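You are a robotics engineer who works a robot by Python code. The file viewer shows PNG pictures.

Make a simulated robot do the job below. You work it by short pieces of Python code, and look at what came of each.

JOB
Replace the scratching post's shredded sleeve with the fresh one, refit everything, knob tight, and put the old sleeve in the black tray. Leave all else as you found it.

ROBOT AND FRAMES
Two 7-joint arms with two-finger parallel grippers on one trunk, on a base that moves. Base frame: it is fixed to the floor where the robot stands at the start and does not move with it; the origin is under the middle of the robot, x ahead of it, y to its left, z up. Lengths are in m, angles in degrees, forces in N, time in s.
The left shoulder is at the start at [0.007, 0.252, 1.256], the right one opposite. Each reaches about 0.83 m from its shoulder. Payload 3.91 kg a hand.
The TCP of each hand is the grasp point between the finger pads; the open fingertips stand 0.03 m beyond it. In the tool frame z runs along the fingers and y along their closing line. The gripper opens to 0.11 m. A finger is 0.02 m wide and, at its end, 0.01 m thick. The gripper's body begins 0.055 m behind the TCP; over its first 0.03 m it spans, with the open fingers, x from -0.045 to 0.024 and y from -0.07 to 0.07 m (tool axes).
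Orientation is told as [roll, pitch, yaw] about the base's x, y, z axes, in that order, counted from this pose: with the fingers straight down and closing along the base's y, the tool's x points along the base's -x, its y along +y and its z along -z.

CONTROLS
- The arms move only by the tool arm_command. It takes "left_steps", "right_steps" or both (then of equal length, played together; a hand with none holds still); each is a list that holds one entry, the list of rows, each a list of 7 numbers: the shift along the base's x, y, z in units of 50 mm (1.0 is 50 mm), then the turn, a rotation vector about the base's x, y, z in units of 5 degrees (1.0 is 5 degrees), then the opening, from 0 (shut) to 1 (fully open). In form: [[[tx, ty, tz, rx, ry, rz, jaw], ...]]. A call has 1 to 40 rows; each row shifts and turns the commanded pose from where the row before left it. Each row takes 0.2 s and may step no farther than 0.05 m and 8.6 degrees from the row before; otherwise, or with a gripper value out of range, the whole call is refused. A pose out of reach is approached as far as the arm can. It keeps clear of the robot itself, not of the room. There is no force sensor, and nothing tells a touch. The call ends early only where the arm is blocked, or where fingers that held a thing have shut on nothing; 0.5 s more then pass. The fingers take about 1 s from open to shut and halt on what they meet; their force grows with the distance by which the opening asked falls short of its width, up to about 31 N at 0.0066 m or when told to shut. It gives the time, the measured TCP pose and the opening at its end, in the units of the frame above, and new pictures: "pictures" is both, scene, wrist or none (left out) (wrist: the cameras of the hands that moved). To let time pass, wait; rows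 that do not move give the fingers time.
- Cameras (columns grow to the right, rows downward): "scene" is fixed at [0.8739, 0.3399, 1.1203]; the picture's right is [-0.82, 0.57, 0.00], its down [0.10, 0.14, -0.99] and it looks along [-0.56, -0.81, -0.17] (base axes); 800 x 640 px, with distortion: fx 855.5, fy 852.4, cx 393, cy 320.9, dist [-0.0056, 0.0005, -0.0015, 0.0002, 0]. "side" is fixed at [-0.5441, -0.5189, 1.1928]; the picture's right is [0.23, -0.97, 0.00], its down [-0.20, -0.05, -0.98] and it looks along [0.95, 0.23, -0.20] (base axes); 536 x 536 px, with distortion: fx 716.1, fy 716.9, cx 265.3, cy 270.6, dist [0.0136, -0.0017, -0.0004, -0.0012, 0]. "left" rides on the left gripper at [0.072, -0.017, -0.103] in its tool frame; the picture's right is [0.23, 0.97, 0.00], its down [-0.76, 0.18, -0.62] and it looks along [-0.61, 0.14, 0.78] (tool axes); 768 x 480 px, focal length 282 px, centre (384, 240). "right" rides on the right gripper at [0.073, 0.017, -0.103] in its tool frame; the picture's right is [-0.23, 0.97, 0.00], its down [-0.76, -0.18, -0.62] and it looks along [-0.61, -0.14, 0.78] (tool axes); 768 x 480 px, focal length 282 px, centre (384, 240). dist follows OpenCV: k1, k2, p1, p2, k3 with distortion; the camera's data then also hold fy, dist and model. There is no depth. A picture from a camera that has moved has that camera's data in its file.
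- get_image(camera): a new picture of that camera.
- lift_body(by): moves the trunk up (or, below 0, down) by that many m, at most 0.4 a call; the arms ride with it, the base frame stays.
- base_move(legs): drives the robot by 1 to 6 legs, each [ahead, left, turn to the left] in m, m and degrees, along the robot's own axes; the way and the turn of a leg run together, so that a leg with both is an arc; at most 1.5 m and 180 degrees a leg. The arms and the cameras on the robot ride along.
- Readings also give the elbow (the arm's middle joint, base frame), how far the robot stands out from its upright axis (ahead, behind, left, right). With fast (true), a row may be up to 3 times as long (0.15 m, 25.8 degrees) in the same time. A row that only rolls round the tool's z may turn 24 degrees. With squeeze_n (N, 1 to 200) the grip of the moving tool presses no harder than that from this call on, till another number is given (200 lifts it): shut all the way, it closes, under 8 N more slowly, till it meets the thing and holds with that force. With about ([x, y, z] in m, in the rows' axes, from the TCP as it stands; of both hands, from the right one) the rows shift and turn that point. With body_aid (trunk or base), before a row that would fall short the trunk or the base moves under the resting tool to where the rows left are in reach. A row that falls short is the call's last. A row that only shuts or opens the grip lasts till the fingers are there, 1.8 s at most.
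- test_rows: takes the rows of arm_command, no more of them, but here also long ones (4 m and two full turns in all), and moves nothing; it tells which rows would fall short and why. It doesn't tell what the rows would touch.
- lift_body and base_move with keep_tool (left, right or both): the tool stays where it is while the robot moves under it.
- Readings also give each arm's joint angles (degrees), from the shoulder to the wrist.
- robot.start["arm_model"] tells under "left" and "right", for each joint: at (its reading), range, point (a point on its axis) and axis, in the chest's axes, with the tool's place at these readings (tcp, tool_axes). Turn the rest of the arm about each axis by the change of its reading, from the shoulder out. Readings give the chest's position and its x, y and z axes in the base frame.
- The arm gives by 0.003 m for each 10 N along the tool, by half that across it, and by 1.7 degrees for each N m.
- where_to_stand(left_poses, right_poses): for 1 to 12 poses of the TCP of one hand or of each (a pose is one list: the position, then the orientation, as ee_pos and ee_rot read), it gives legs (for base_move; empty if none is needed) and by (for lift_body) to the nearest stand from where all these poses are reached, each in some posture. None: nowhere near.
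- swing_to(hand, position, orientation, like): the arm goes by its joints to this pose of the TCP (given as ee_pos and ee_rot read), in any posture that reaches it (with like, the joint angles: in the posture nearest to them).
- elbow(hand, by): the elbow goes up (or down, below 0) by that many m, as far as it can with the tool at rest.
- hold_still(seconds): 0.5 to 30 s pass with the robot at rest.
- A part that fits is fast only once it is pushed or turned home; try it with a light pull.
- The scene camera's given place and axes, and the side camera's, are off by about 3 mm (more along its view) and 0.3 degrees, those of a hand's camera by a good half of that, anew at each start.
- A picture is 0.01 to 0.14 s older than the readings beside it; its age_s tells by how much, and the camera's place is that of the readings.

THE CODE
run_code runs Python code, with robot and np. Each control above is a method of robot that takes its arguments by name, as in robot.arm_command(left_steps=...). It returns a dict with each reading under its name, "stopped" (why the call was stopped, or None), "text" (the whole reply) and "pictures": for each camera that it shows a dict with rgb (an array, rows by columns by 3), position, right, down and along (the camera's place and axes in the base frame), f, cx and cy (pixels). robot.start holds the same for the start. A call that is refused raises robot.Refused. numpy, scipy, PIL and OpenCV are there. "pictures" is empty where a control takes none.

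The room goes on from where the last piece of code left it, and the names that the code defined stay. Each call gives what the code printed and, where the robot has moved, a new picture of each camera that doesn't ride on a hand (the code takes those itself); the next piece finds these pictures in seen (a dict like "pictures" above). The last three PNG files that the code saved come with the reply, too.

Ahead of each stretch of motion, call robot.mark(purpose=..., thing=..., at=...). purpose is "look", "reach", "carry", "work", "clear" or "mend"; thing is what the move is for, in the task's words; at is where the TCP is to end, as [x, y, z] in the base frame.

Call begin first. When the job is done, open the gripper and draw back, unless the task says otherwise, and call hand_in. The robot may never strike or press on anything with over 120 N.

Request:
begin()

```text
The code runs in /workdir/runs/start0.
t: 0.0
left_ee_pos: [0.432, -0.0124, 1.0721]
left_ee_rot: [-0.1, 0.0, 0.1]
left_opening: 0.1102
left_joint angles: [98.7, 10.4, -89.7, 88.7, 90.4, -90.4, 78.3]
left_elbow: [0.3393, 0.2818, 1.2572]
right_ee_pos: [0.3, -0.4297, 1.0188]
right_ee_rot: [0.0, 0.0, 0.0]
right_opening: 0.1102
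right_joint angles: [-3.2, 94.4, -0.2, 125.8, 86.7, -78.0, 36.6]
right_elbow: [0.0427, -0.5868, 1.2748]
trunk travel left (down, up): [-0.509, 0.005]
robot x, y, heading: [-0.0013, 0.0004, 0.1]
stands out: [0.477, 0.28, 0.339, 0.654]
chest position: [-0.013, -0.0012, 1.2586]
chest axes: [[0.9896, 0.0, -0.1437], [0.0, 1.0, 0.0], [0.1437, 0.0, 0.9896]]
at 0 s; pictures: scene, side
```

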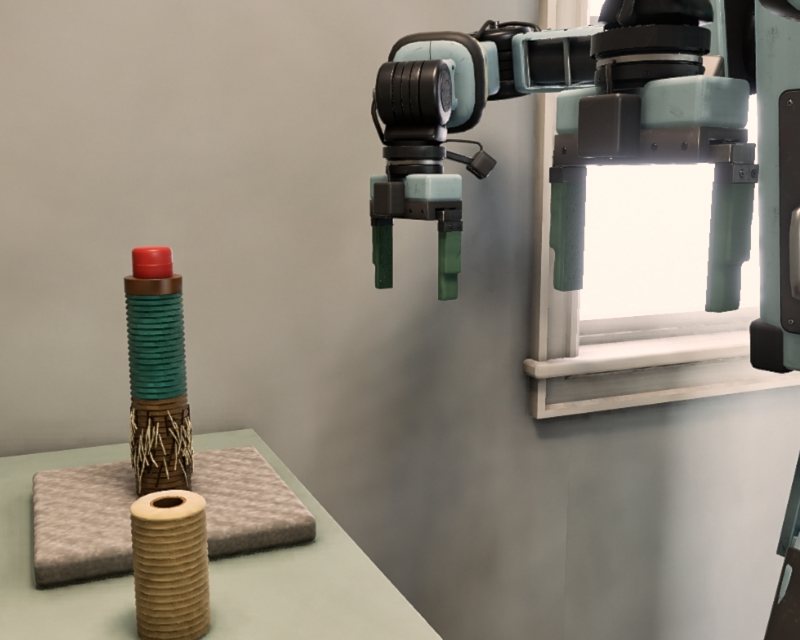

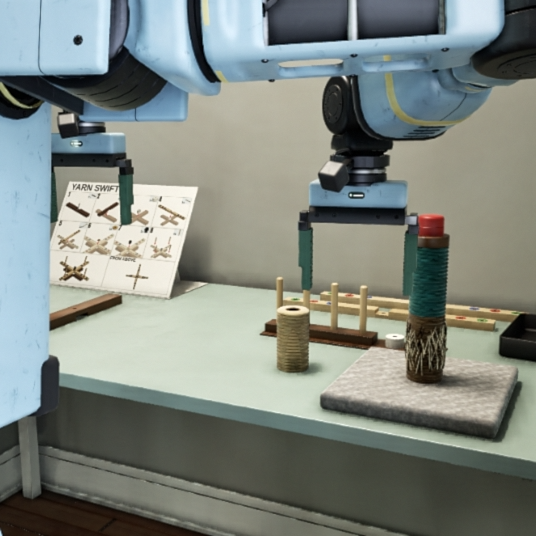

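```python
from PIL import Image
import cv2, json
print({k:(v if k not in('pictures','text') else '..') for k,v in robot.start.items()})
P={}
for c in ['scene','side','left','right']:
    r=robot.get_image(camera=c)
    P[c]=r['pictures'][c]
    print(c,{k:v for k,v in P[c].items() if k!='rgb'})
Image.fromarray(P['left']['rgb']).save('l.png')
Image.fromarray(P['right']['rgb']).save('r.png')
Image.fromarray(P['side']['rgb']).crop((236,190,536,470)).resize((1200,1120),Image.LANCZOS).save('s.png')
```

```text
{'stopped': None, 'text': '..', 't': 0.0, 'left_ee_pos': [0.432, -0.0124, 1.0721], 'left_ee_rot': [-0.1, 0.0, 0.1], 'left_opening': 0.1102, 'left_joint angles': [98.7, 10.4, -89.7, 88.7, 90.4, -90.4, 78.3], 'left_elbow': [0.3393, 0.2818, 1.2572], 'right_ee_pos': [0.3, -0.4297, 1.0188], 'right_ee_rot': [0.0, 0.0, 0.0], 'right_opening': 0.1102, 'right_joint angles': [-3.2, 94.4, -0.2, 125.8, 86.7, -78.0, 36.6], 'right_elbow': [0.0427, -0.5868, 1.2748], 'trunk travel left (down, up)': [-0.509, 0.005], 'robot x, y, heading': [-0.0013, 0.0004, 0.1], 'stands out': [0.477, 0.28, 0.339, 0.654], 'chest position': [-0.013, -0.0012, 1.2586], 'chest axes': [[0.9896, 0.0, -0.1437], [0.0, 1.0, 0.0], [0.1437, 0.0, 0.9896]], 'pictures': '..', 'arm_model': {'left': {'at': [98.71, 10.39, -89.67, 88.67, 90.41, -90.44, 78.28], 'range': [[-66.0, 170.0], [-23.0, 147.0], [-147.0, 147.0], [2.0, 144.0], [-164.0, 164.0], [-115.0, 115.0], [-172.0, 172.0]], 'point': [[0.02, 0.182, 0.0], [0.02, 0.252, 0.0], [0.1171, 0.27, 0.0149], [0.3489, 0.2825, 0.0505], [0.3976, 0.1923, 0.0586], [0.4393, -0.0122, 0.0662], [0.4472, -0.0122, 0.0117]], 'axis': [[0.0, -1.0, 0.0], [-0.1514, 0.0, 0.9885], [-0.9723, -0.1803, -0.1489], [0.1524, -0.0056, -0.9883], [-0.1998, 0.9792, -0.0364], [-0.969, -0.203, -0.141], [-0.1439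, -0.0005, 0.9896]], 'slides': [False, False, False, False, False, False, False], 'tcp': [0.4667, -0.0121, -0.1219], 'tool_axes': [[-0.9896, 0.0001, -0.1439], [0.0, 1.0, 0.0005], [0.1439, 0.0005, -0.9896]]}, 'right': {'at': [-3.24, 94.44, -0.18, 125.78, 86.66, -77.96, 36.58], 'range': [[-66.0, 170.0], [-23.0, 147.0], [-147.0, 147.0], [2.0, 144.0], [-164.0, 164.0], [-115.0, 115.0], [-172.0, 172.0]], 'point': [[0.02, -0.182, 0.0], [0.02, -0.252, 0.0], [0.0204, -0.3515, 0.0077], [0.0514, -0.5838, 0.0239], [0.1484, -0.5508, 0.0156], [0.317, -0.4291, -0.004], [0.3249, -0.4291, -0.0584]], 'axis': [[0.0, -1.0, 0.0], [-0.9984, 0.0, 0.0565], [0.0044, -0.997, 0.0772], [0.0595, 0.0774, 0.9952], [0.8073, 0.5827, -0.0935], [0.5896, -0.8031, 0.0857], [0.1438, 0.0, -0.9896]], 'slides': [False, False, False, False, False, False, False], 'tcp': [0.3443, -0.4291, -0.192], 'tool_axes': [[-0.9896, 0.0002, -0.1438], [0.0002, 1.0, 0.0], [0.1438, 0.0, -0.9896]]}}}
scene {'position': array([0.8739, 0.3399, 1.1203]), 'right': array([-0.8198,  0.5727,  0.    ]), 'down': array([ 0.0978,  0.14  , -0.9853]), 'along': array([-0.5642, -0.8077, -0.1708]), 'f': 855.5, 'cx': 393.0, 'cy': 320.9, 'fy': 852.4, 'dist': array([-0.0056,  0.0005, -0.0015,  0.0002,  0.    ]), 'model': 'radial', 'age_s': 0.107}
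side {'position': array([-0.5441, -0.5189,  1.1928]), 'right': array([ 0.2344, -0.9721,  0.    ]), 'down': array([-0.1989, -0.048 , -0.9788]), 'along': array([ 0.9516,  0.2294, -0.2046]), 'f': 716.1, 'cx': 265.3, 'cy': 270.6, 'fy': 716.9, 'dist': array([ 0.0136, -0.0017, -0.0004, -0.0012,  0.    ]), 'model': 'radial', 'age_s': 0.113}
left {'position': array([ 0.3603, -0.0285,  1.1756]), 'right': array([-2.274e-01,  9.738e-01, -7.000e-04]), 'down': array([0.761 , 0.1782, 0.6238]), 'along': array([ 0.6077,  0.1414, -0.7816]), 'f': 281.9, 'cx': 384.0, 'cy': 240.0, 'age_s': 0.107}
right {'position': array([ 0.2287, -0.4132,  1.1233]), 'right': array([ 0.2275,  0.9738, -0.0012]), 'down': array([ 0.7614, -0.1771,  0.6236]), 'along': array([ 0.6071, -0.1428, -0.7817]), 'f': 281.9, 'cx': 384.0, 'cy': 240.0, 'age_s': 0.118}
at 0 s; pictures: l.png, r.png, s.png
```

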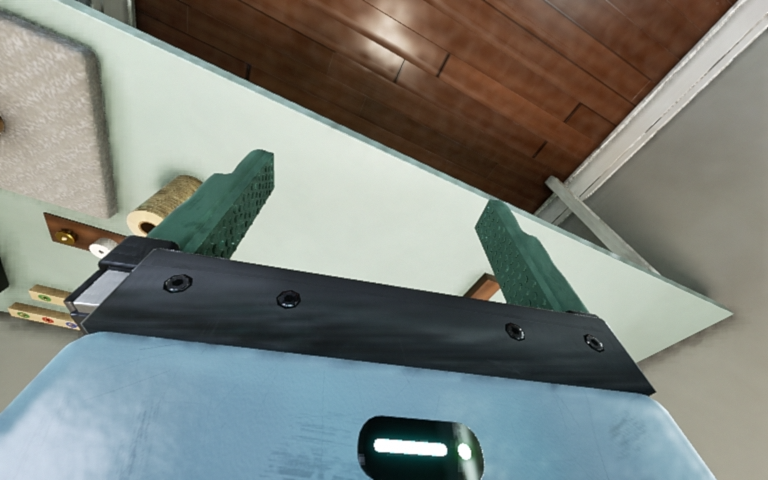

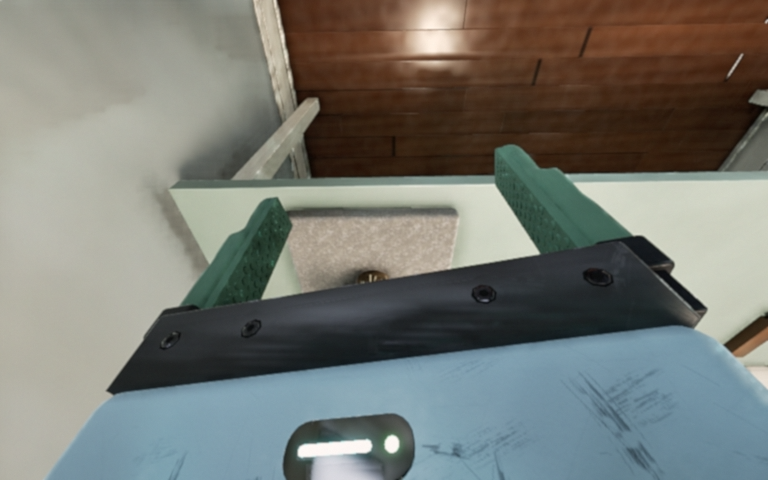

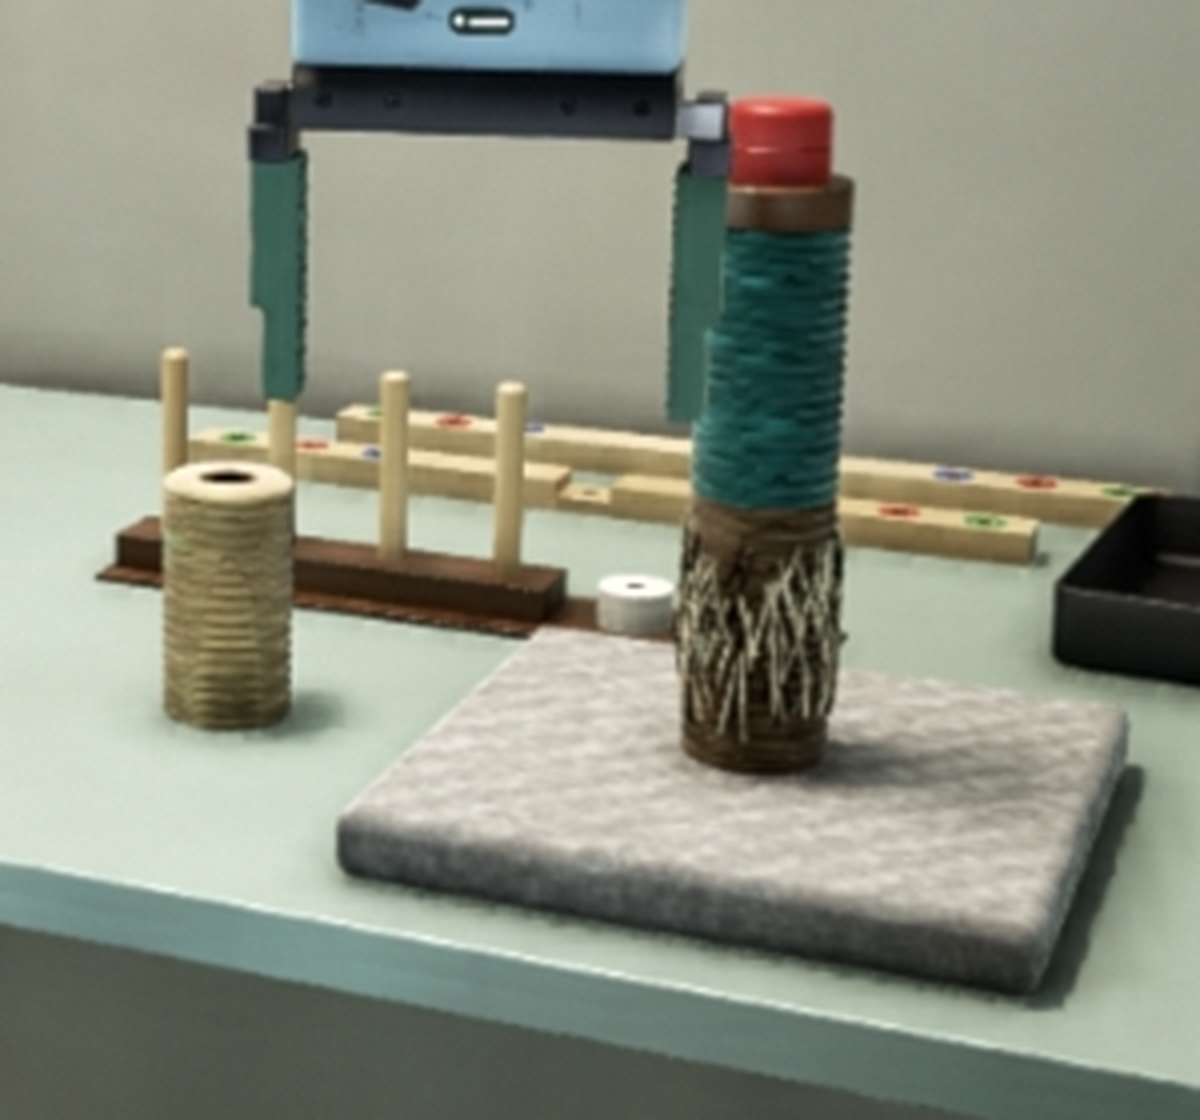

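```python
def K(c): return np.array([[c['f'],0,c['cx']],[0,c.get('fy',c['f']),c['cy']],[0,0,1.]])
def Rm(c): return np.array([c['right'],c['down'],c['along']],float)
def ray(c,u,v):
    d=np.array(c.get('dist',np.zeros(5)),float)
    p=cv2.undistortPoints(np.array([[[u,v]]],float),K(c),d)[0,0]
    r=Rm(c).T@np.array([p[0],p[1],1.]); return np.array(c['position'],float),r/np.linalg.norm(r)
def proj(c,X):
    X=np.atleast_2d(np.array(X,float)); q=(X-np.array(c['position']))@Rm(c).T
    d=np.array(c.get('dist',np.zeros(5)),float)
    p,_=cv2.projectPoints(q,np.zeros(3),np.zeros(3),K(c),d); return p[:,0]
def tri(*obs):
    A=np.zeros((3,3));b=np.zeros(3);rs=[]
    for c,u,v in obs:
        o,d=ray(c,u,v);M=np.eye(3)-np.outer(d,d);A+=M;b+=M@o;rs.append((o,M))
    X=np.linalg.solve(A,b); return X.round(4),[round(float(np.linalg.norm(M@(X-o))),4) for o,M in rs]
def onz(c,u,v,z):
    o,d=ray(c,u,v); return (o+d*(z-o[2])/d[2]).round(4)
from PIL import ImageDraw
def crop(c,box,s,name,grid=10,pts=None):
    im=Image.fromarray(c['rgb']).crop(box); im=im.resize((im.width*s,im.height*s),Image.BICUBIC)
    d=ImageDraw.Draw(im)
    for x in range((box[0]//grid+1)*grid,box[2],grid):
        X=(x-box[0]+.5)*s; d.line([X,0,X,8],fill='yellow'); 
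        if x%(2*grid)==0: d.text((X+2,8),str(x),fill='yellow')
    for y in range((box[1]//grid+1)*grid,box[3],grid):
        Y=(y-box[1]+.5)*s; d.line([0,Y,8,Y],fill='yellow')
        if y%(2*grid)==0: d.text((10,Y-5),str(y),fill='yellow')
    if pts is not None:
        for u,v in pts:
            X=(u-box[0]+.5)*s;Y=(v-box[1]+.5)*s; d.ellipse([X-1.2,Y-1.2,X+1.2,Y+1.2],fill='magenta')
    im.save(name)
crop(P['scene'],(100,230,230,420),6,'a.png')
crop(P['scene'],(100,380,250,640),5,'b.png')
crop(P['side'],(380,200,480,400),6,'c.png')
```

```text
at 0 s; pictures: a.png, b.png, c.png
```

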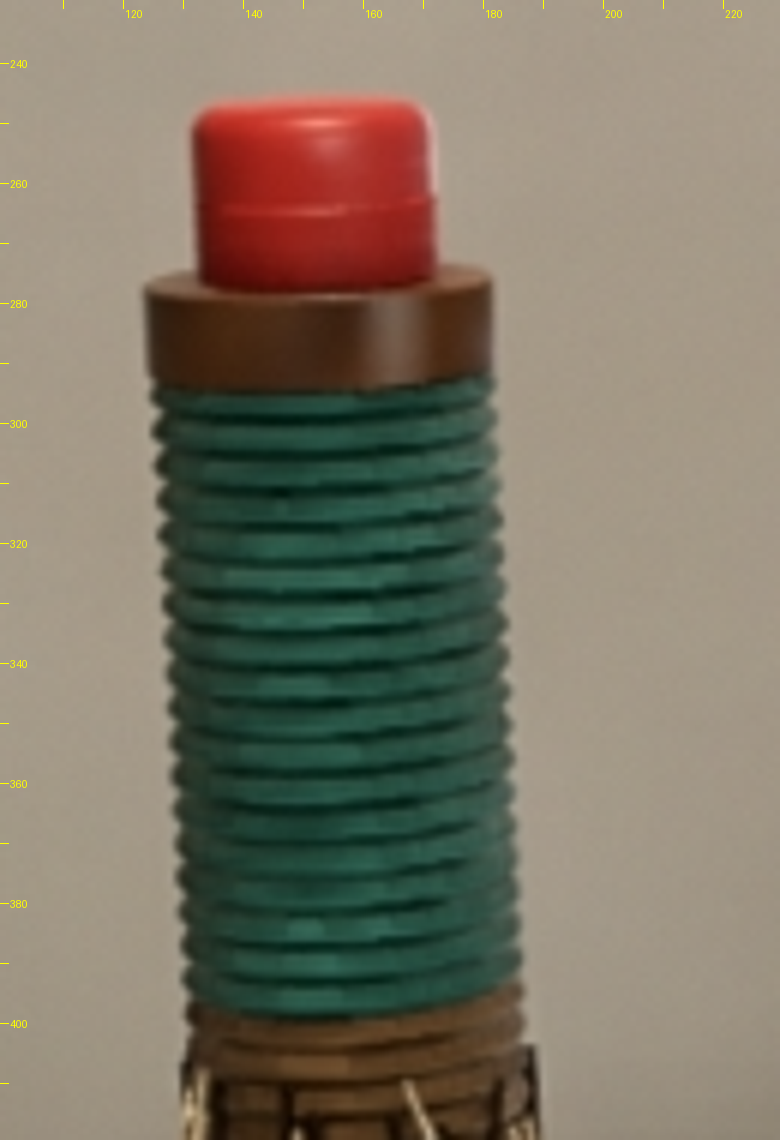

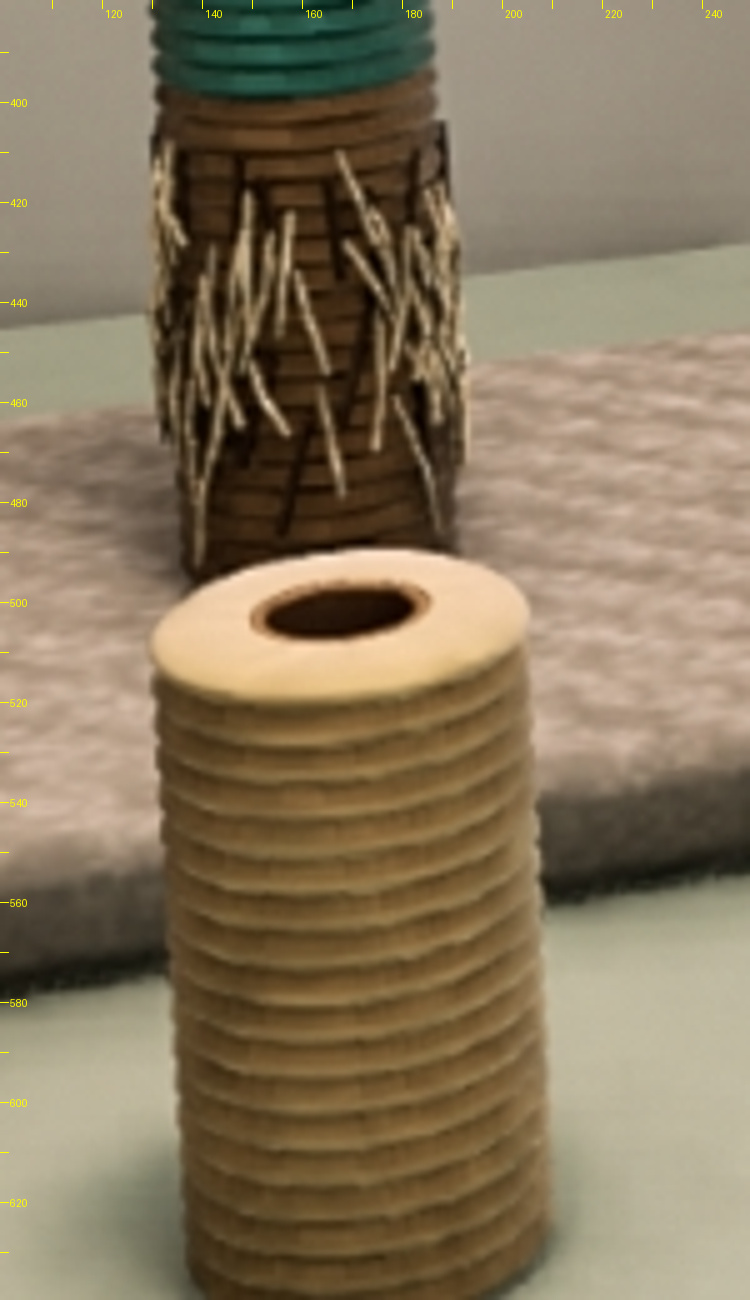

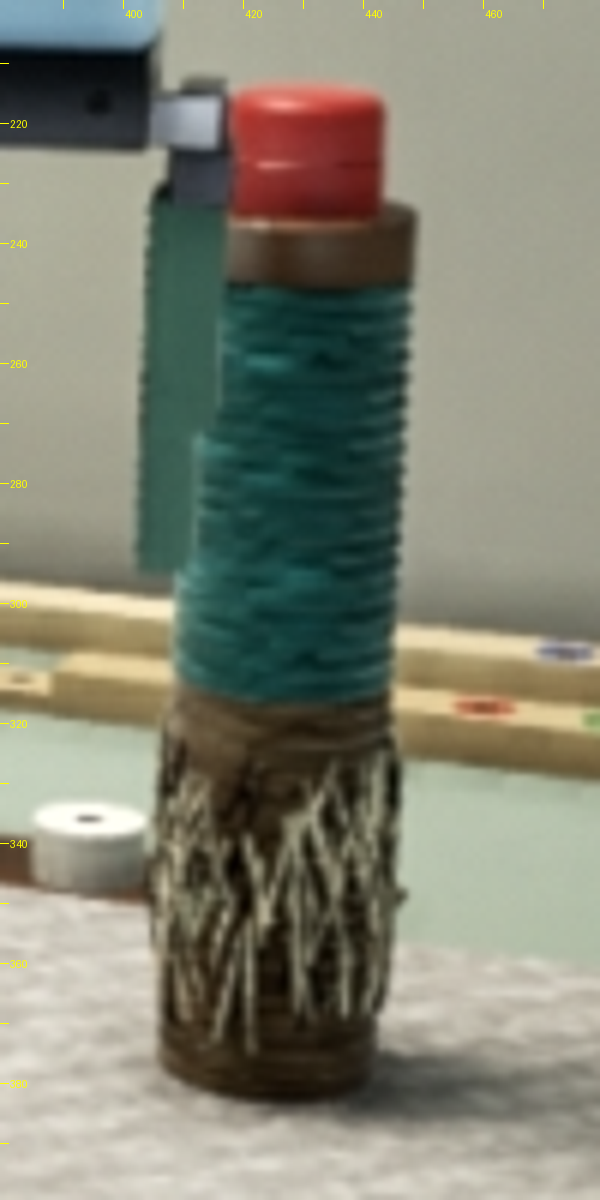

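```python
S,D=P['scene'],P['side']
print('knob top',tri((S,151,248),(D,430.7,215.3)))
print('cap top',tri((S,152.3,276),(D,430,234.5)))
print('teal bottom',tri((S,158,395),(D,426,313)))
print('fresh top',tri((S,167.7,502),(D,293,309)))
print('base corner near-left top',tri((S,315,518),(D,321,394)))
print('base corner near-left bot',tri((S,314,540),(D,322,408)))
print('base corner near-right top',tri((S,253,447),(D,497,424)))
print('table corner', tri((S,252,429),(P['right'],169,187)))
print('base corner near-left top R',tri((S,315,518),(P['right'],458,214)))
crop(P['side'],(260,260,400,420),7,'a.png')
crop(P['side'],(400,280,536,460),7,'b.png')
crop(P['left'],(0,100,220,350),5,'c.png')
```

```text
knob top (array([ 0.5798, -0.5091,  1.048 ]), [0.0026, 0.0026])
cap top (array([ 0.5798, -0.5094,  1.0188]), [0.0021, 0.0021])
teal bottom (array([ 0.5804, -0.5088,  0.8936]), [0.0018, 0.0018])
fresh top (array([ 0.6561, -0.2794,  0.8673]), [0.0008, 0.0008])
base corner near-left top (array([ 0.48  , -0.3592,  0.7839]), [0.0006, 0.0006])
base corner near-left bot (array([ 0.481 , -0.3608,  0.7606]), [0.001, 0.001])
base corner near-right top (array([ 0.4269, -0.6114,  0.7815]), [0.0033, 0.0033])
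table corner (array([ 0.3506, -0.7698,  0.7484]), [0.0008, 0.0008])
base corner near-left top R (array([ 0.4753, -0.3618,  0.7801]), [0.0027, 0.0027])
at 0 s; pictures: a.png, b.png, c.png
```

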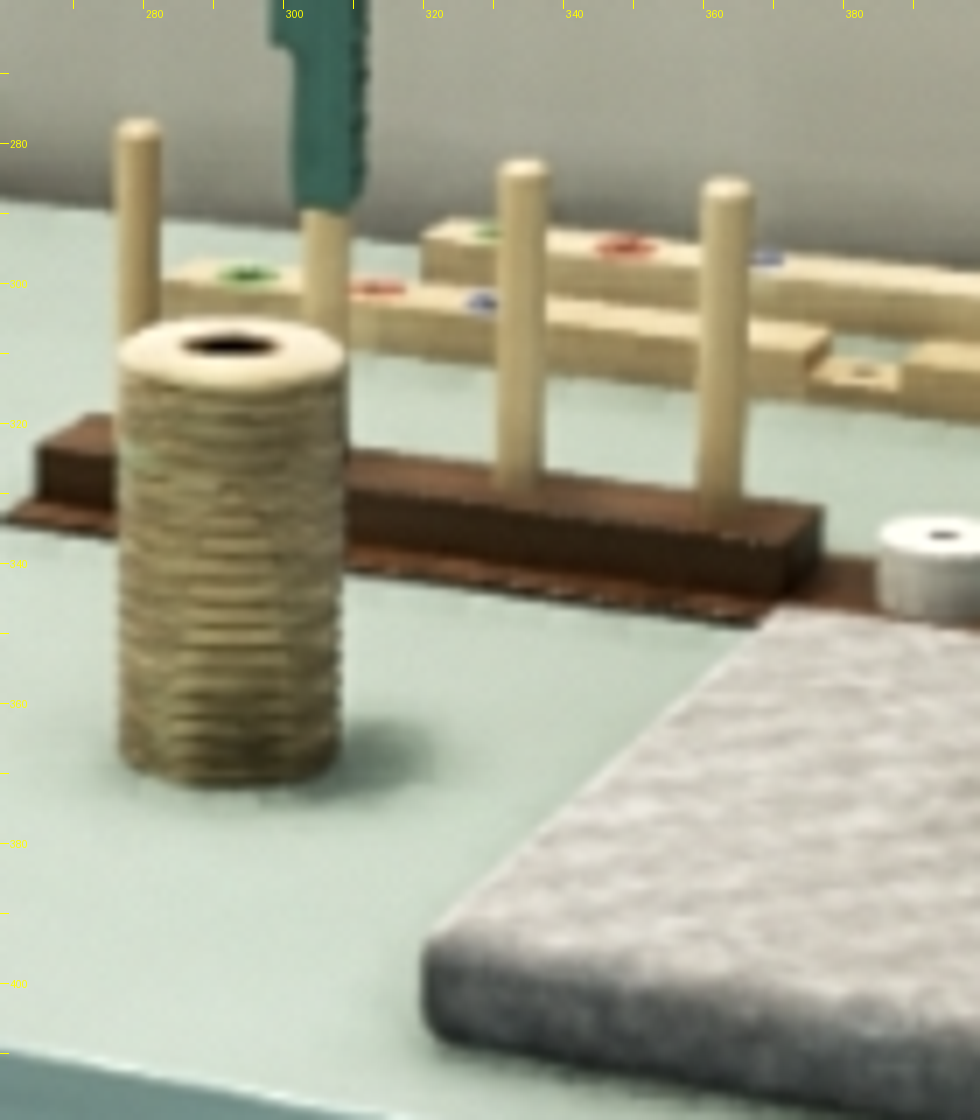

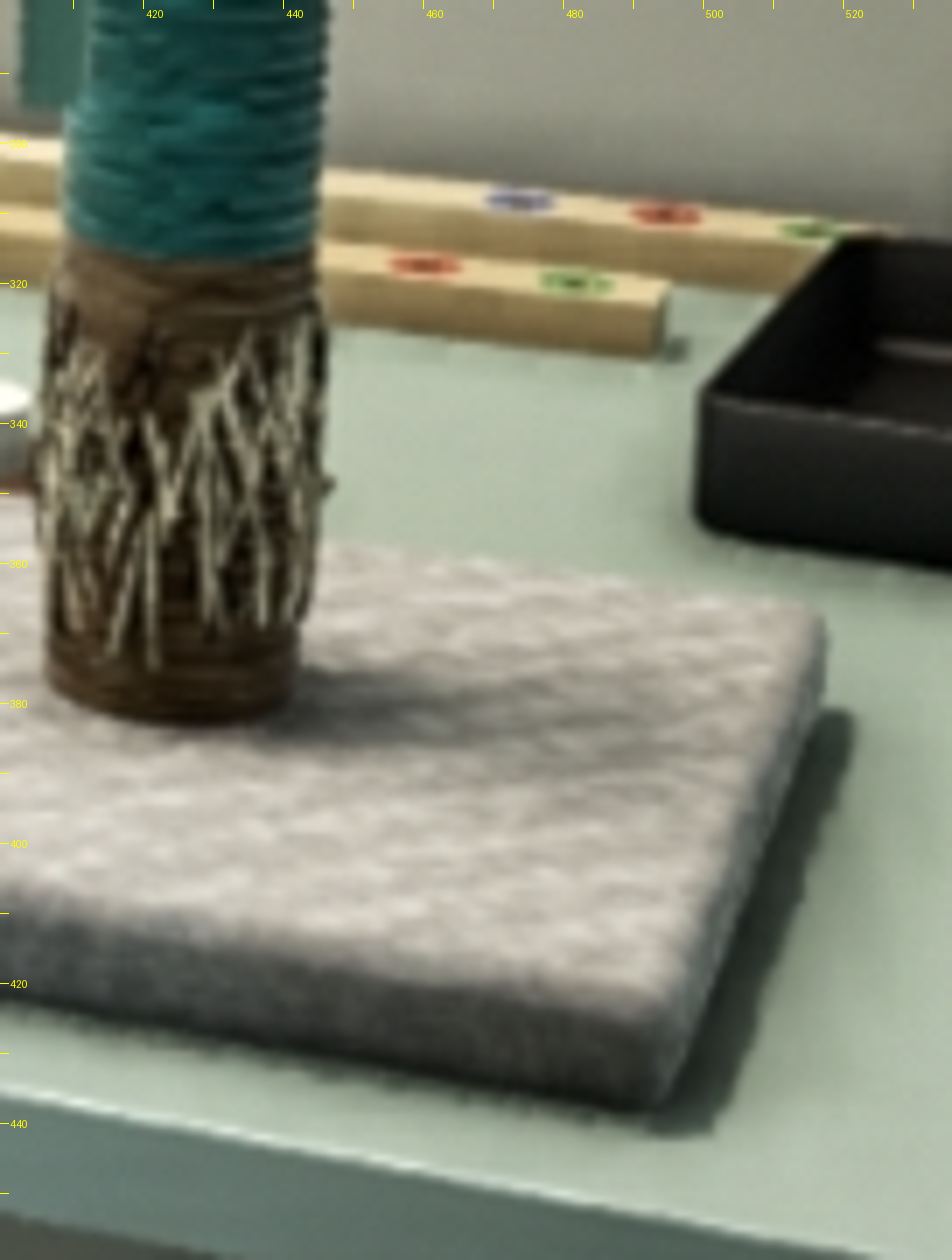

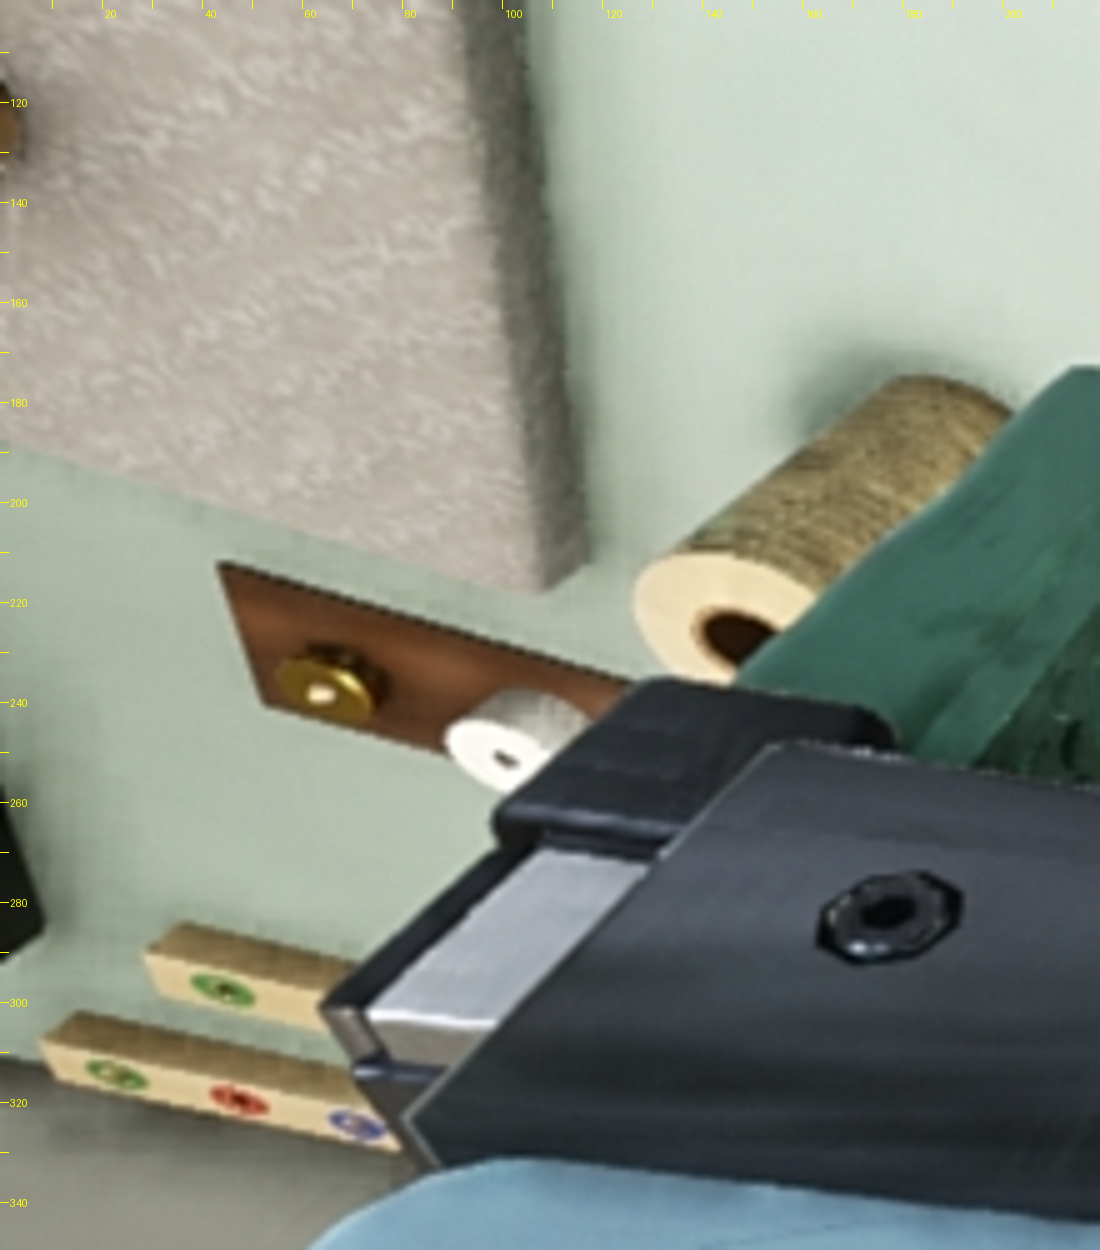

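```python
L,R=P['left'],P['right']
print('fresh top 3',tri((S,167.7,502),(D,292.5,309),(L,148,227)))
print('white',tri((D,394,336),(L,100.5,251)))
print('green hole',tri((D,481.5,320),(L,44.5,297)))
print('green hole2',tri((D,516,312.5),(L,23,314.5)))
print('bar corner bot',tri((D,493,330.5),(L,36.5,284)))
zt=0.757
for n,c,u,v in [('tray near-left bottom',D,500,354),('tray near bottom at edge',D,535,360),('tray far-left bottom',L,9,285),('base near right bot',D,494,438),('base near left bot',D,322,408),('base far left bot',L,117,212),('base far left bot',S,36,588),('fresh front bot',D,292,372),('table edge',S,252,429),('table edge',S,442,639),('table edge',D,60,375),('table edge',D,535,459),('table edge',R,600,181),('table edge',L,400,152),('table corner',L,732,313),('table right edge',S,0,457),('rack',D,260,334),('rack',D,368,348),('rack',L,43,212),('rack',L,52,240),('brown',L,497,290),('brown',L,486,274),('brown',D,122,302),('brown',D,50,330),('back edge',D,260,288)]:
    print(n,onz(c,u,v,zt))
for z in (0.79,0.8,0.81): print('tray rim',onz(D,500,336,z),onz(D,520,313.5,z))
print('base far right',onz(D,517,367,0.783))
# diameters
def dia(c,u1,v1,u2,v2,X):
    o,a=ray(c,u1,v1);o,b=ray(c,u2,v2); return 2*np.linalg.norm(np.array(X)-o)*np.sin(np.arccos(a@b)/2)
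print('knob',dia(S,131.6,264,171.8,262,[.58,-.509,1.03]),'cap',dia(S,123.5,285,181.5,282,[.58,-.509,1.01]),'teal',dia(S,126.5,342,184,339,[.58,-.509,.95]),'fresh',dia(S,129.7,510,205.3,502,[.656,-.279,.865]),'hole',dia(S,152.5,504,182.5,500,[.656,-.279,.865]))
pts=[]
for h in ('left','right'):
    p=np.array(robot.start[h+'_ee_pos'])
    for sy in (-1,1):
        for sx in (-1,1):
            for t in (0,0.01): pts.append(p+[sx*.01,sy*(.0551+t),-.03])
crop(S,(350,240,480,320),8,'a.png',pts=proj(S,pts))
crop(S,(540,250,760,330),5,'b.png',pts=proj(S,pts))
crop(D,(285,240,425,320),8,'c.png',pts=proj(D,pts))
```

```text
fresh top 3 (array([ 0.6519, -0.2834,  0.8676]), [0.0037, 0.0039, 0.0045])
white (array([ 0.8004, -0.4504,  0.7893]), [0.0017, 0.0017])
green hole (array([ 0.977 , -0.621 ,  0.7841]), [0.0016, 0.0016])
green hole2 (array([ 1.0555, -0.6972,  0.7847]), [0.0017, 0.0017])
bar corner bot (array([ 0.9614, -0.644 ,  0.7666]), [0.0009, 0.0009])
tray near-left bottom [ 0.8317 -0.6485  0.757 ]
tray near bottom at edge [ 0.8104 -0.709   0.757 ]
tray far-left bottom [ 0.9944 -0.7203  0.757 ]
base near right bot [ 0.4423 -0.6116  0.757 ]
base near left bot [ 0.4917 -0.3598  0.757 ]
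base far left bot [ 0.7315 -0.4251  0.757 ]
base far left bot [ 0.73   -0.4183  0.757 ]
fresh front bot [ 0.6402 -0.2822  0.757 ]
table edge [ 0.3625 -0.7459  0.757 ]
table edge [ 0.4869 -0.1467  0.757 ]
table edge [0.5308 0.1098 0.757 ]
table edge [ 0.3885 -0.6596  0.757 ]
table edge [ 0.4782 -0.1563  0.757 ]
table edge [0.5135 0.032  0.757 ]
table corner [0.7136 0.9084 0.757 ]
table right edge [ 0.6848 -0.8191  0.757 ]
rack [ 0.8513 -0.1711  0.757 ]
rack [ 0.8095 -0.3998  0.757 ]
rack [ 0.7613 -0.5522  0.757 ]
rack [ 0.8297 -0.5676  0.757 ]
brown [0.7666 0.3228 0.757 ]
brown [0.7259 0.2767 0.757 ]
brown [1.034  0.2236 0.757 ]
brown [0.7757 0.2701 0.757 ]
back edge [ 1.2594 -0.0696  0.757 ]
tray rim [ 0.8406 -0.6471  0.79  ] [ 1.0217 -0.7012  0.79  ]
tray rim [ 0.8062 -0.6439  0.8   ] [ 0.9828 -0.6966  0.8   ]
tray rim [ 0.7719 -0.6407  0.81  ] [ 0.944  -0.6921  0.81  ]
base far right [ 0.6838 -0.6635  0.783 ]
knob 0.039365056985266364 cap 0.05700672064864127 teal 0.057176679601319114 fresh 0.05711150754038817 hole 0.022743218952450604
at 0 s; pictures: a.png, b.png, c.png
```

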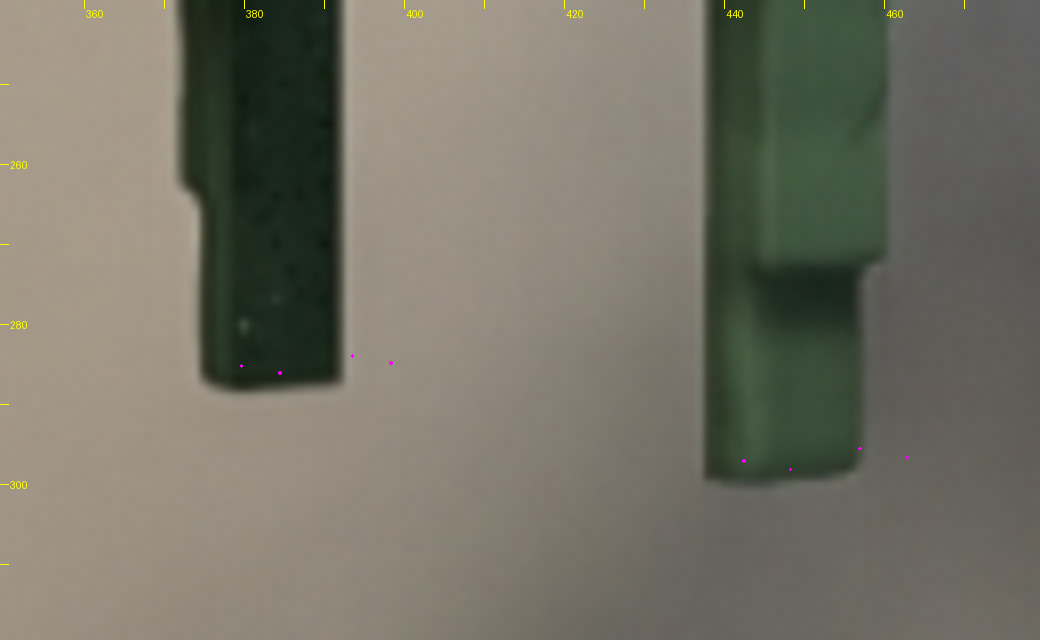

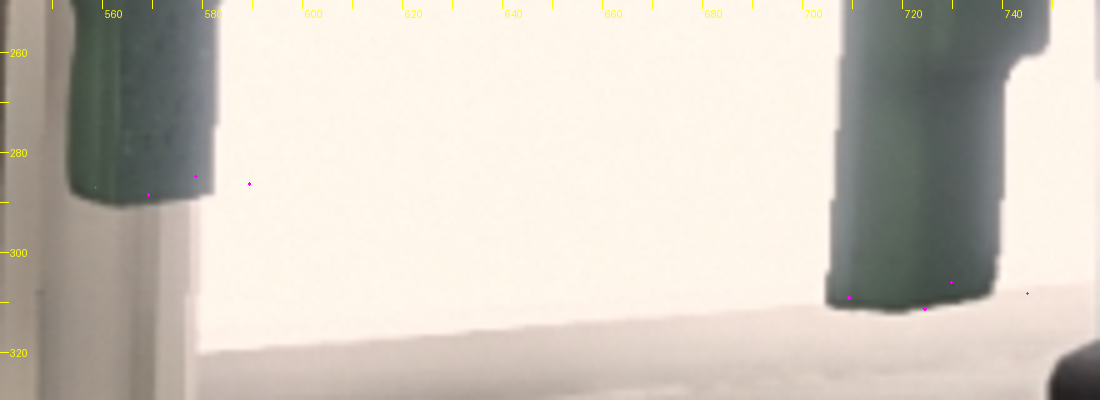

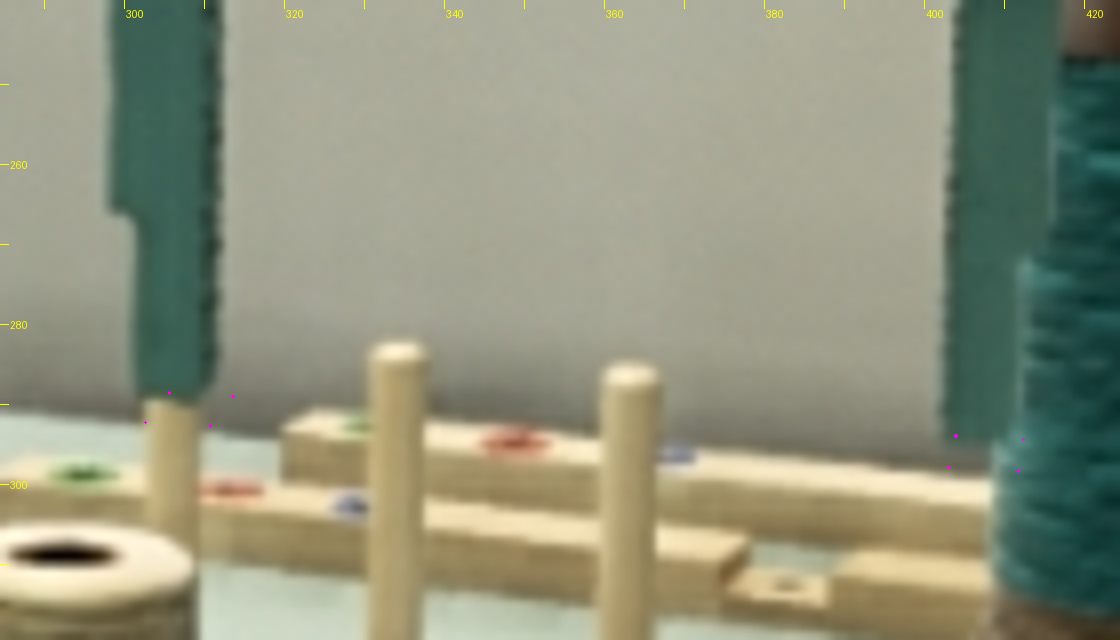

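```python
from scipy.spatial.transform import Rotation as Ro
CORR={'scene':np.array([-5.5,2.3]),'side':np.array([-1.7,-3.0])}
def cor(c,name):
    c=dict(c); du,dv=CORR[name]
    Q=Ro.from_rotvec([-dv/c['f'],du/c['f'],0]).as_matrix()@Rm(c)
    c['right'],c['down'],c['along']=Q; return c
S=cor(P['scene'],'scene');D=cor(P['side'],'side');S0,D0=S,D
print('knob top',tri((S,151,248),(D,430.7,215.3)))
print('cap top',tri((S,152.3,276),(D,430,234.5)))
print('teal bottom',tri((S,158,395),(D,426,313)))
print('fresh top',tri((S,167.7,502),(D,292.5,309)),tri((S,167.7,502),(D,292.5,309),(L,148,227)))
print('base corner near-left top',tri((S,315,518),(D,321,394)))
print('base corner near-left bot',tri((S,314,540),(D,322,408)))
print('floor wall',onz(R,281,0,0),onz(R,311,175,0),'table leg',onz(R,316,105,0))
a,b=onz(R,281,0,0),onz(R,311,175,0); t=(b-a)/np.linalg.norm(b-a); n=np.array([-t[1],t[0],0]);print('wall dir',np.degrees(np.arctan2(t[1],t[0])),n,n@a)
def onplane(c,u,v,n,k):
    o,d=ray(c,u,v); return (o+d*(k-n@o)/(n@d)).round(3)
for u,v in [(525,365),(540,378),(535,415),(580,300),(750,345)]: print('sill',onplane(S,u,v,n,n@a))
for u,v in [(752,330),(757,370),(778,550),(774,635)]: print('body',onplane(S,u,v,np.array([0,1,0]),-0.1),onplane(S,u,v,np.array([0,1,0]),-0.14))
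print('chest corner',tri((S,755,365),(D,57,410)))
print(robot.where_to_stand(right_poses=[[.573,-.51,1.035,0,0,0],[.573,-.51,1.17,0,0,0],[.573,-.51,.86,0,0,0],[.65,-.283,.84,0,0,0]])['text'])
print(robot.where_to_stand(right_poses=[[.573,-.51,1.17,0,0,0],[.88,-.73,.85,0,0,0]])['text'])
print(robot.where_to_stand(right_poses=[[.573,-.51,1.17,0,0,0],[.88,-.73,.85,0,-50,-25]])['text'])
```

```text
knob top (array([ 0.5721, -0.5123,  1.0471]), [0.0001, 0.0001])
cap top (array([ 0.5719, -0.5128,  1.0179]), [0.0003, 0.0003])
teal bottom (array([ 0.5721, -0.5124,  0.8926]), [0.0002, 0.0002])
fresh top (array([ 0.649 , -0.2838,  0.8652]), [0.0006, 0.0006]) (array([ 0.6489, -0.2852,  0.8663]), [0.0009, 0.0022, 0.003])
base corner near-left top (array([ 0.4711, -0.3635,  0.7828]), [0.0005, 0.0005])
base corner near-left bot (array([ 0.4722, -0.3649,  0.7595]), [0.001, 0.001])
floor wall [ 0.1223 -0.711   0.    ] [ 0.6811 -0.8432  0.    ] table leg [ 0.4238 -0.7178  0.    ]
wall dir -13.310222775585666 [0.23022337 0.97313781 0.        ] -0.6637446659716961
sill [-0.1   -0.658  0.811]
sill [-0.129 -0.652  0.787]
sill [-0.121 -0.653  0.724]
sill [-0.2   -0.635  0.915]
sill [-0.568 -0.548  0.809]
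body [ 0.158 -0.1    0.98 ] [ 0.093 -0.14   0.967]
body [ 0.145 -0.1    0.941] [ 0.079 -0.14   0.924]
body [ 0.082 -0.1    0.744] [ 0.01 -0.14  0.71]
body [ 0.076 -0.1    0.647] [ 0.003 -0.14   0.604]
chest corner (array([ 0.0357, -0.1724,  0.9183]), [0.0031, 0.0031])
legs: [[0.15, 0.0, 0.0]]
by: -0.1
legs: [[0.375, -0.225, 0.0]]
by: -0.1
legs: [[0.3, -0.15, 0.0]]
by: -0.1
at 0 s; pictures: scene, side
```

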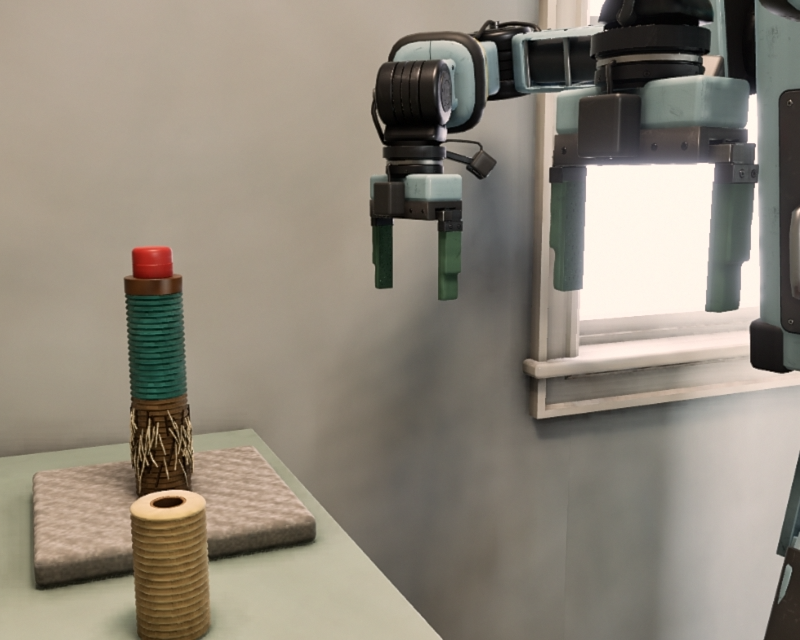

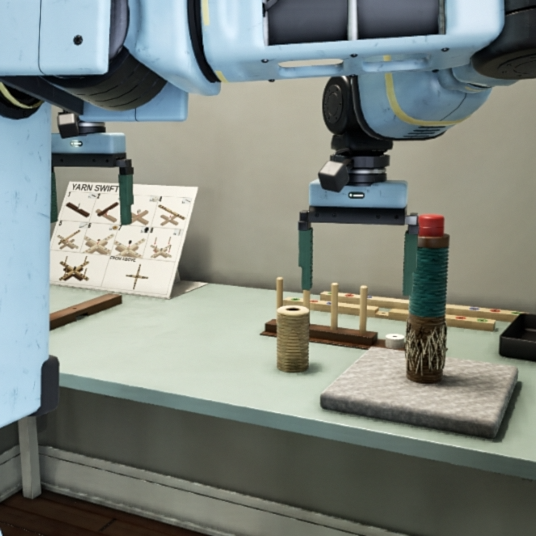

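```python
from scipy.optimize import least_squares
AM=robot.start['arm_model']; WN=n.copy()
R0=np.diag([-1.,1,-1])
def rpy2R(r): return Ro.from_euler('xyz',r,degrees=True).as_matrix()@R0
def fk(q,cp,cA,h='right'):
    m=AM[h];Rr=np.eye(3);p=np.zeros(3);pts=[]
    for i in range(7):
        a=np.array(m['axis'][i]);a=a/np.linalg.norm(a);o=np.array(m['point'][i])
        pts.append(Rr@o+p)
        Q=Ro.from_rotvec(a*np.radians(q[i]-m['at'][i])).as_matrix()
        p=p+Rr@(o-Q@o);Rr=Rr@Q
    C=np.array(cA).T
    return cp+C@(Rr@np.array(m['tcp'])+p),C@Rr@np.array(m['tool_axes']).T,[cp+C@x for x in pts]
st=robot.start
def chest(bx,by,h):
    Z=Ro.from_euler('z',h,degrees=True).as_matrix()
    return Z@np.array([-0.0117,-0.0016,1.2586])+[bx,by,0],(Z@np.array(st['chest axes']).T).T
rg=np.array(AM['right']['range'])
def ik(p,Rt,q0,cp,cA):
    def f(q):
        a,b,_=fk(q,cp,cA); return np.r_[(a-p)*1000,Ro.from_matrix(b@Rt.T).as_rotvec()*300,(q-q0)*0.02]
    s=least_squares(f,np.clip(q0,rg[:,0]+2.1,rg[:,1]-2.1),bounds=(rg[:,0]+2,rg[:,1]-2)); return s.x,np.linalg.norm(s.fun[:6])
def chain(poses,q,cp,cA):
    q=np.array(q,float)
    for nm,ps in poses:
        p0,Ra,_=fk(q,cp,cA);Rb=rpy2R(ps[3:]);rv=Ro.from_matrix(Rb@Ra.T).as_rotvec();em=0
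        for s in np.linspace(0,1,7)[1:]:
            q,e=ik(p0+(np.array(ps[:3])-p0)*s,Ro.from_rotvec(rv*s).as_matrix()@Ra,q,cp,cA);em=max(em,e)
        el=fk(q,cp,cA)[2][3]
        print(nm.ljust(9),q.round(0),'err %.1f %.1f'%(e,em),'elbow',el.round(2),'n %.2f'%(WN@el))
    return q
print(fk(st['right_joint angles'],np.array(st['chest position']),st['chest axes'])[:2])
for stand in [(0.03,-0.02,22),(0.0,-0.02,22)]:
    cp,cA=chest(*stand);print(stand,fk(st['right_joint angles'],cp,cA)[2][1])
    q=chain([('knob',[.572,-.512,1.05,0,0,-140]),('knob',[.572,-.512,1.05,0,0,0]),('park',[.58,-.07,.79,0,0,30]),('teal up',[.572,-.512,1.15,0,0,0]),('tealpark',[.62,-.12,.85,0,0,20]),('pre',[.50,-.47,.9,0,-65,-30]),('old',[.572,-.512,.863,0,-65,-30]),('oldup',[.572,-.512,1.14,0,-65,-30]),('fresh',[.649,-.284,.837,0,-65,-5]),('oldup',[.572,-.512,1.14,0,-65,-30])],st['right_joint angles'],cp,cA)
cp,cA=chest(.23,-.09,22)
q=chain([('trayup',[.87,-.72,1.0,0,-65,-35]),('tray',[.87,-.72,.84,0,-65,-35])],q,cp,cA)
```

```text
(array([ 0.29993899, -0.43005645,  1.01910743]), array([[-9.99971962e-01,  5.16729227e-04, -5.45411101e-04],
       [ 5.18351369e-04,  9.99999523e-01,  8.81600484e-04],
       [ 5.45868223e-04,  8.52546425e-04, -9.99971688e-01]]))
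(0.03, -0.02, 22) [ 0.132503   -0.25210251  1.255726  ]
knob      [  2. 110. -22.  86. 115. -65. 149.] err 0.0 0.0 elbow [ 0.29 -0.53  1.36] n -0.45
knob      [ 14. 102. -23.  86. 104. -74.  12.] err 0.0 0.0 elbow [ 0.28 -0.55  1.32] n -0.47
park      [-64. 145.  26. 100.  99. -29.  44.] err 118.4 118.4 elbow [ 0.45 -0.32  1.32] n -0.20
teal up   [  9. 117. -20.  84. 120. -76.   7.] err 0.0 0.0 elbow [ 0.27 -0.52  1.4 ] n -0.44
tealpark  [-64. 145.  26.  90. 112. -35.  39.] err 62.6 62.6 elbow [ 0.45 -0.32  1.32] n -0.20
pre       [-64.  94.   8. 119. -15. -80. 144.] err 0.0 0.0 elbow [ 0.29 -0.55  1.24] n -0.46
old       [-64. 110.  -0. 103.  -8. -66. 161.] err 21.2 21.2 elbow [ 0.36 -0.5   1.26] n -0.40
oldup     [ -7. 145. -45. 127.   4. -49. 166.] err 0.0 0.0 elbow [ 0.29 -0.41  1.5 ] n -0.33
fresh     [-64. 144.  -0. 107.  -3. -60. 168.] err 78.8 78.8 elbow [ 0.45 -0.34  1.31] n -0.22
oldup     [ -7. 145. -45. 127.   4. -49. 166.] err 0.0 0.0 elbow [ 0.29 -0.41  1.5 ] n -0.33
(0.0, -0.02, 22) [ 0.102503   -0.25210251  1.255726  ]
knob      [-12. 108.  -5.  78. 113. -69. 148.] err 0.0 0.0 elbow [ 0.28 -0.52  1.34] n -0.45
knob      [-12. 100.   5.  78. 103. -77.  10.] err 0.0 0.0 elbow [ 0.27 -0.54  1.3 ] n -0.46
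park      [-64. 145.  26.  96. 104. -29.  38.] err 127.0 127.0 elbow [ 0.42 -0.32  1.32] n -0.21
teal up   [ -2. 113.  -6.  75. 117. -80.   6.] err 0.0 0.0 elbow [ 0.27 -0.52  1.38] n -0.44
tealpark  [-64. 145.  26.  87. 116. -35.  33.] err 75.4 75.4 elbow [ 0.42 -0.32  1.32] n -0.21
pre       [-64. 101.   8. 115. -10. -78. 148.] err 0.0 0.0 elbow [ 0.29 -0.53  1.25] n -0.44
old       [-64. 114.  -0.  99.  -5. -62. 162.] err 26.9 26.9 elbow [ 0.35 -0.48  1.27] n -0.39
oldup     [-11. 145. -42. 121.   7. -46. 166.] err 0.0 0.0 elbow [ 0.28 -0.4   1.49] n -0.33
fresh     [-64. 145.  -0. 102.  -2. -55. 169.] err 82.3 82.3 elbow [ 0.42 -0.33  1.31] n -0.22
oldup     [-12. 145. -42. 121.   7. -45. 166.] err 0.0 0.0 elbow [ 0.28 -0.4   1.49] n -0.33
trayup    [-40. 118. -24.  81.  -1. -36. 165.] err 0.0 0.0 elbow [ 0.56 -0.55  1.33] n -0.41
tray      [-64. 109.  -0.  76.  -7. -38. 164.] err 71.8 71.8 elbow [ 0.55 -0.57  1.26] n -0.43
at 0 s; pictures: none, as the robot has not moved
```

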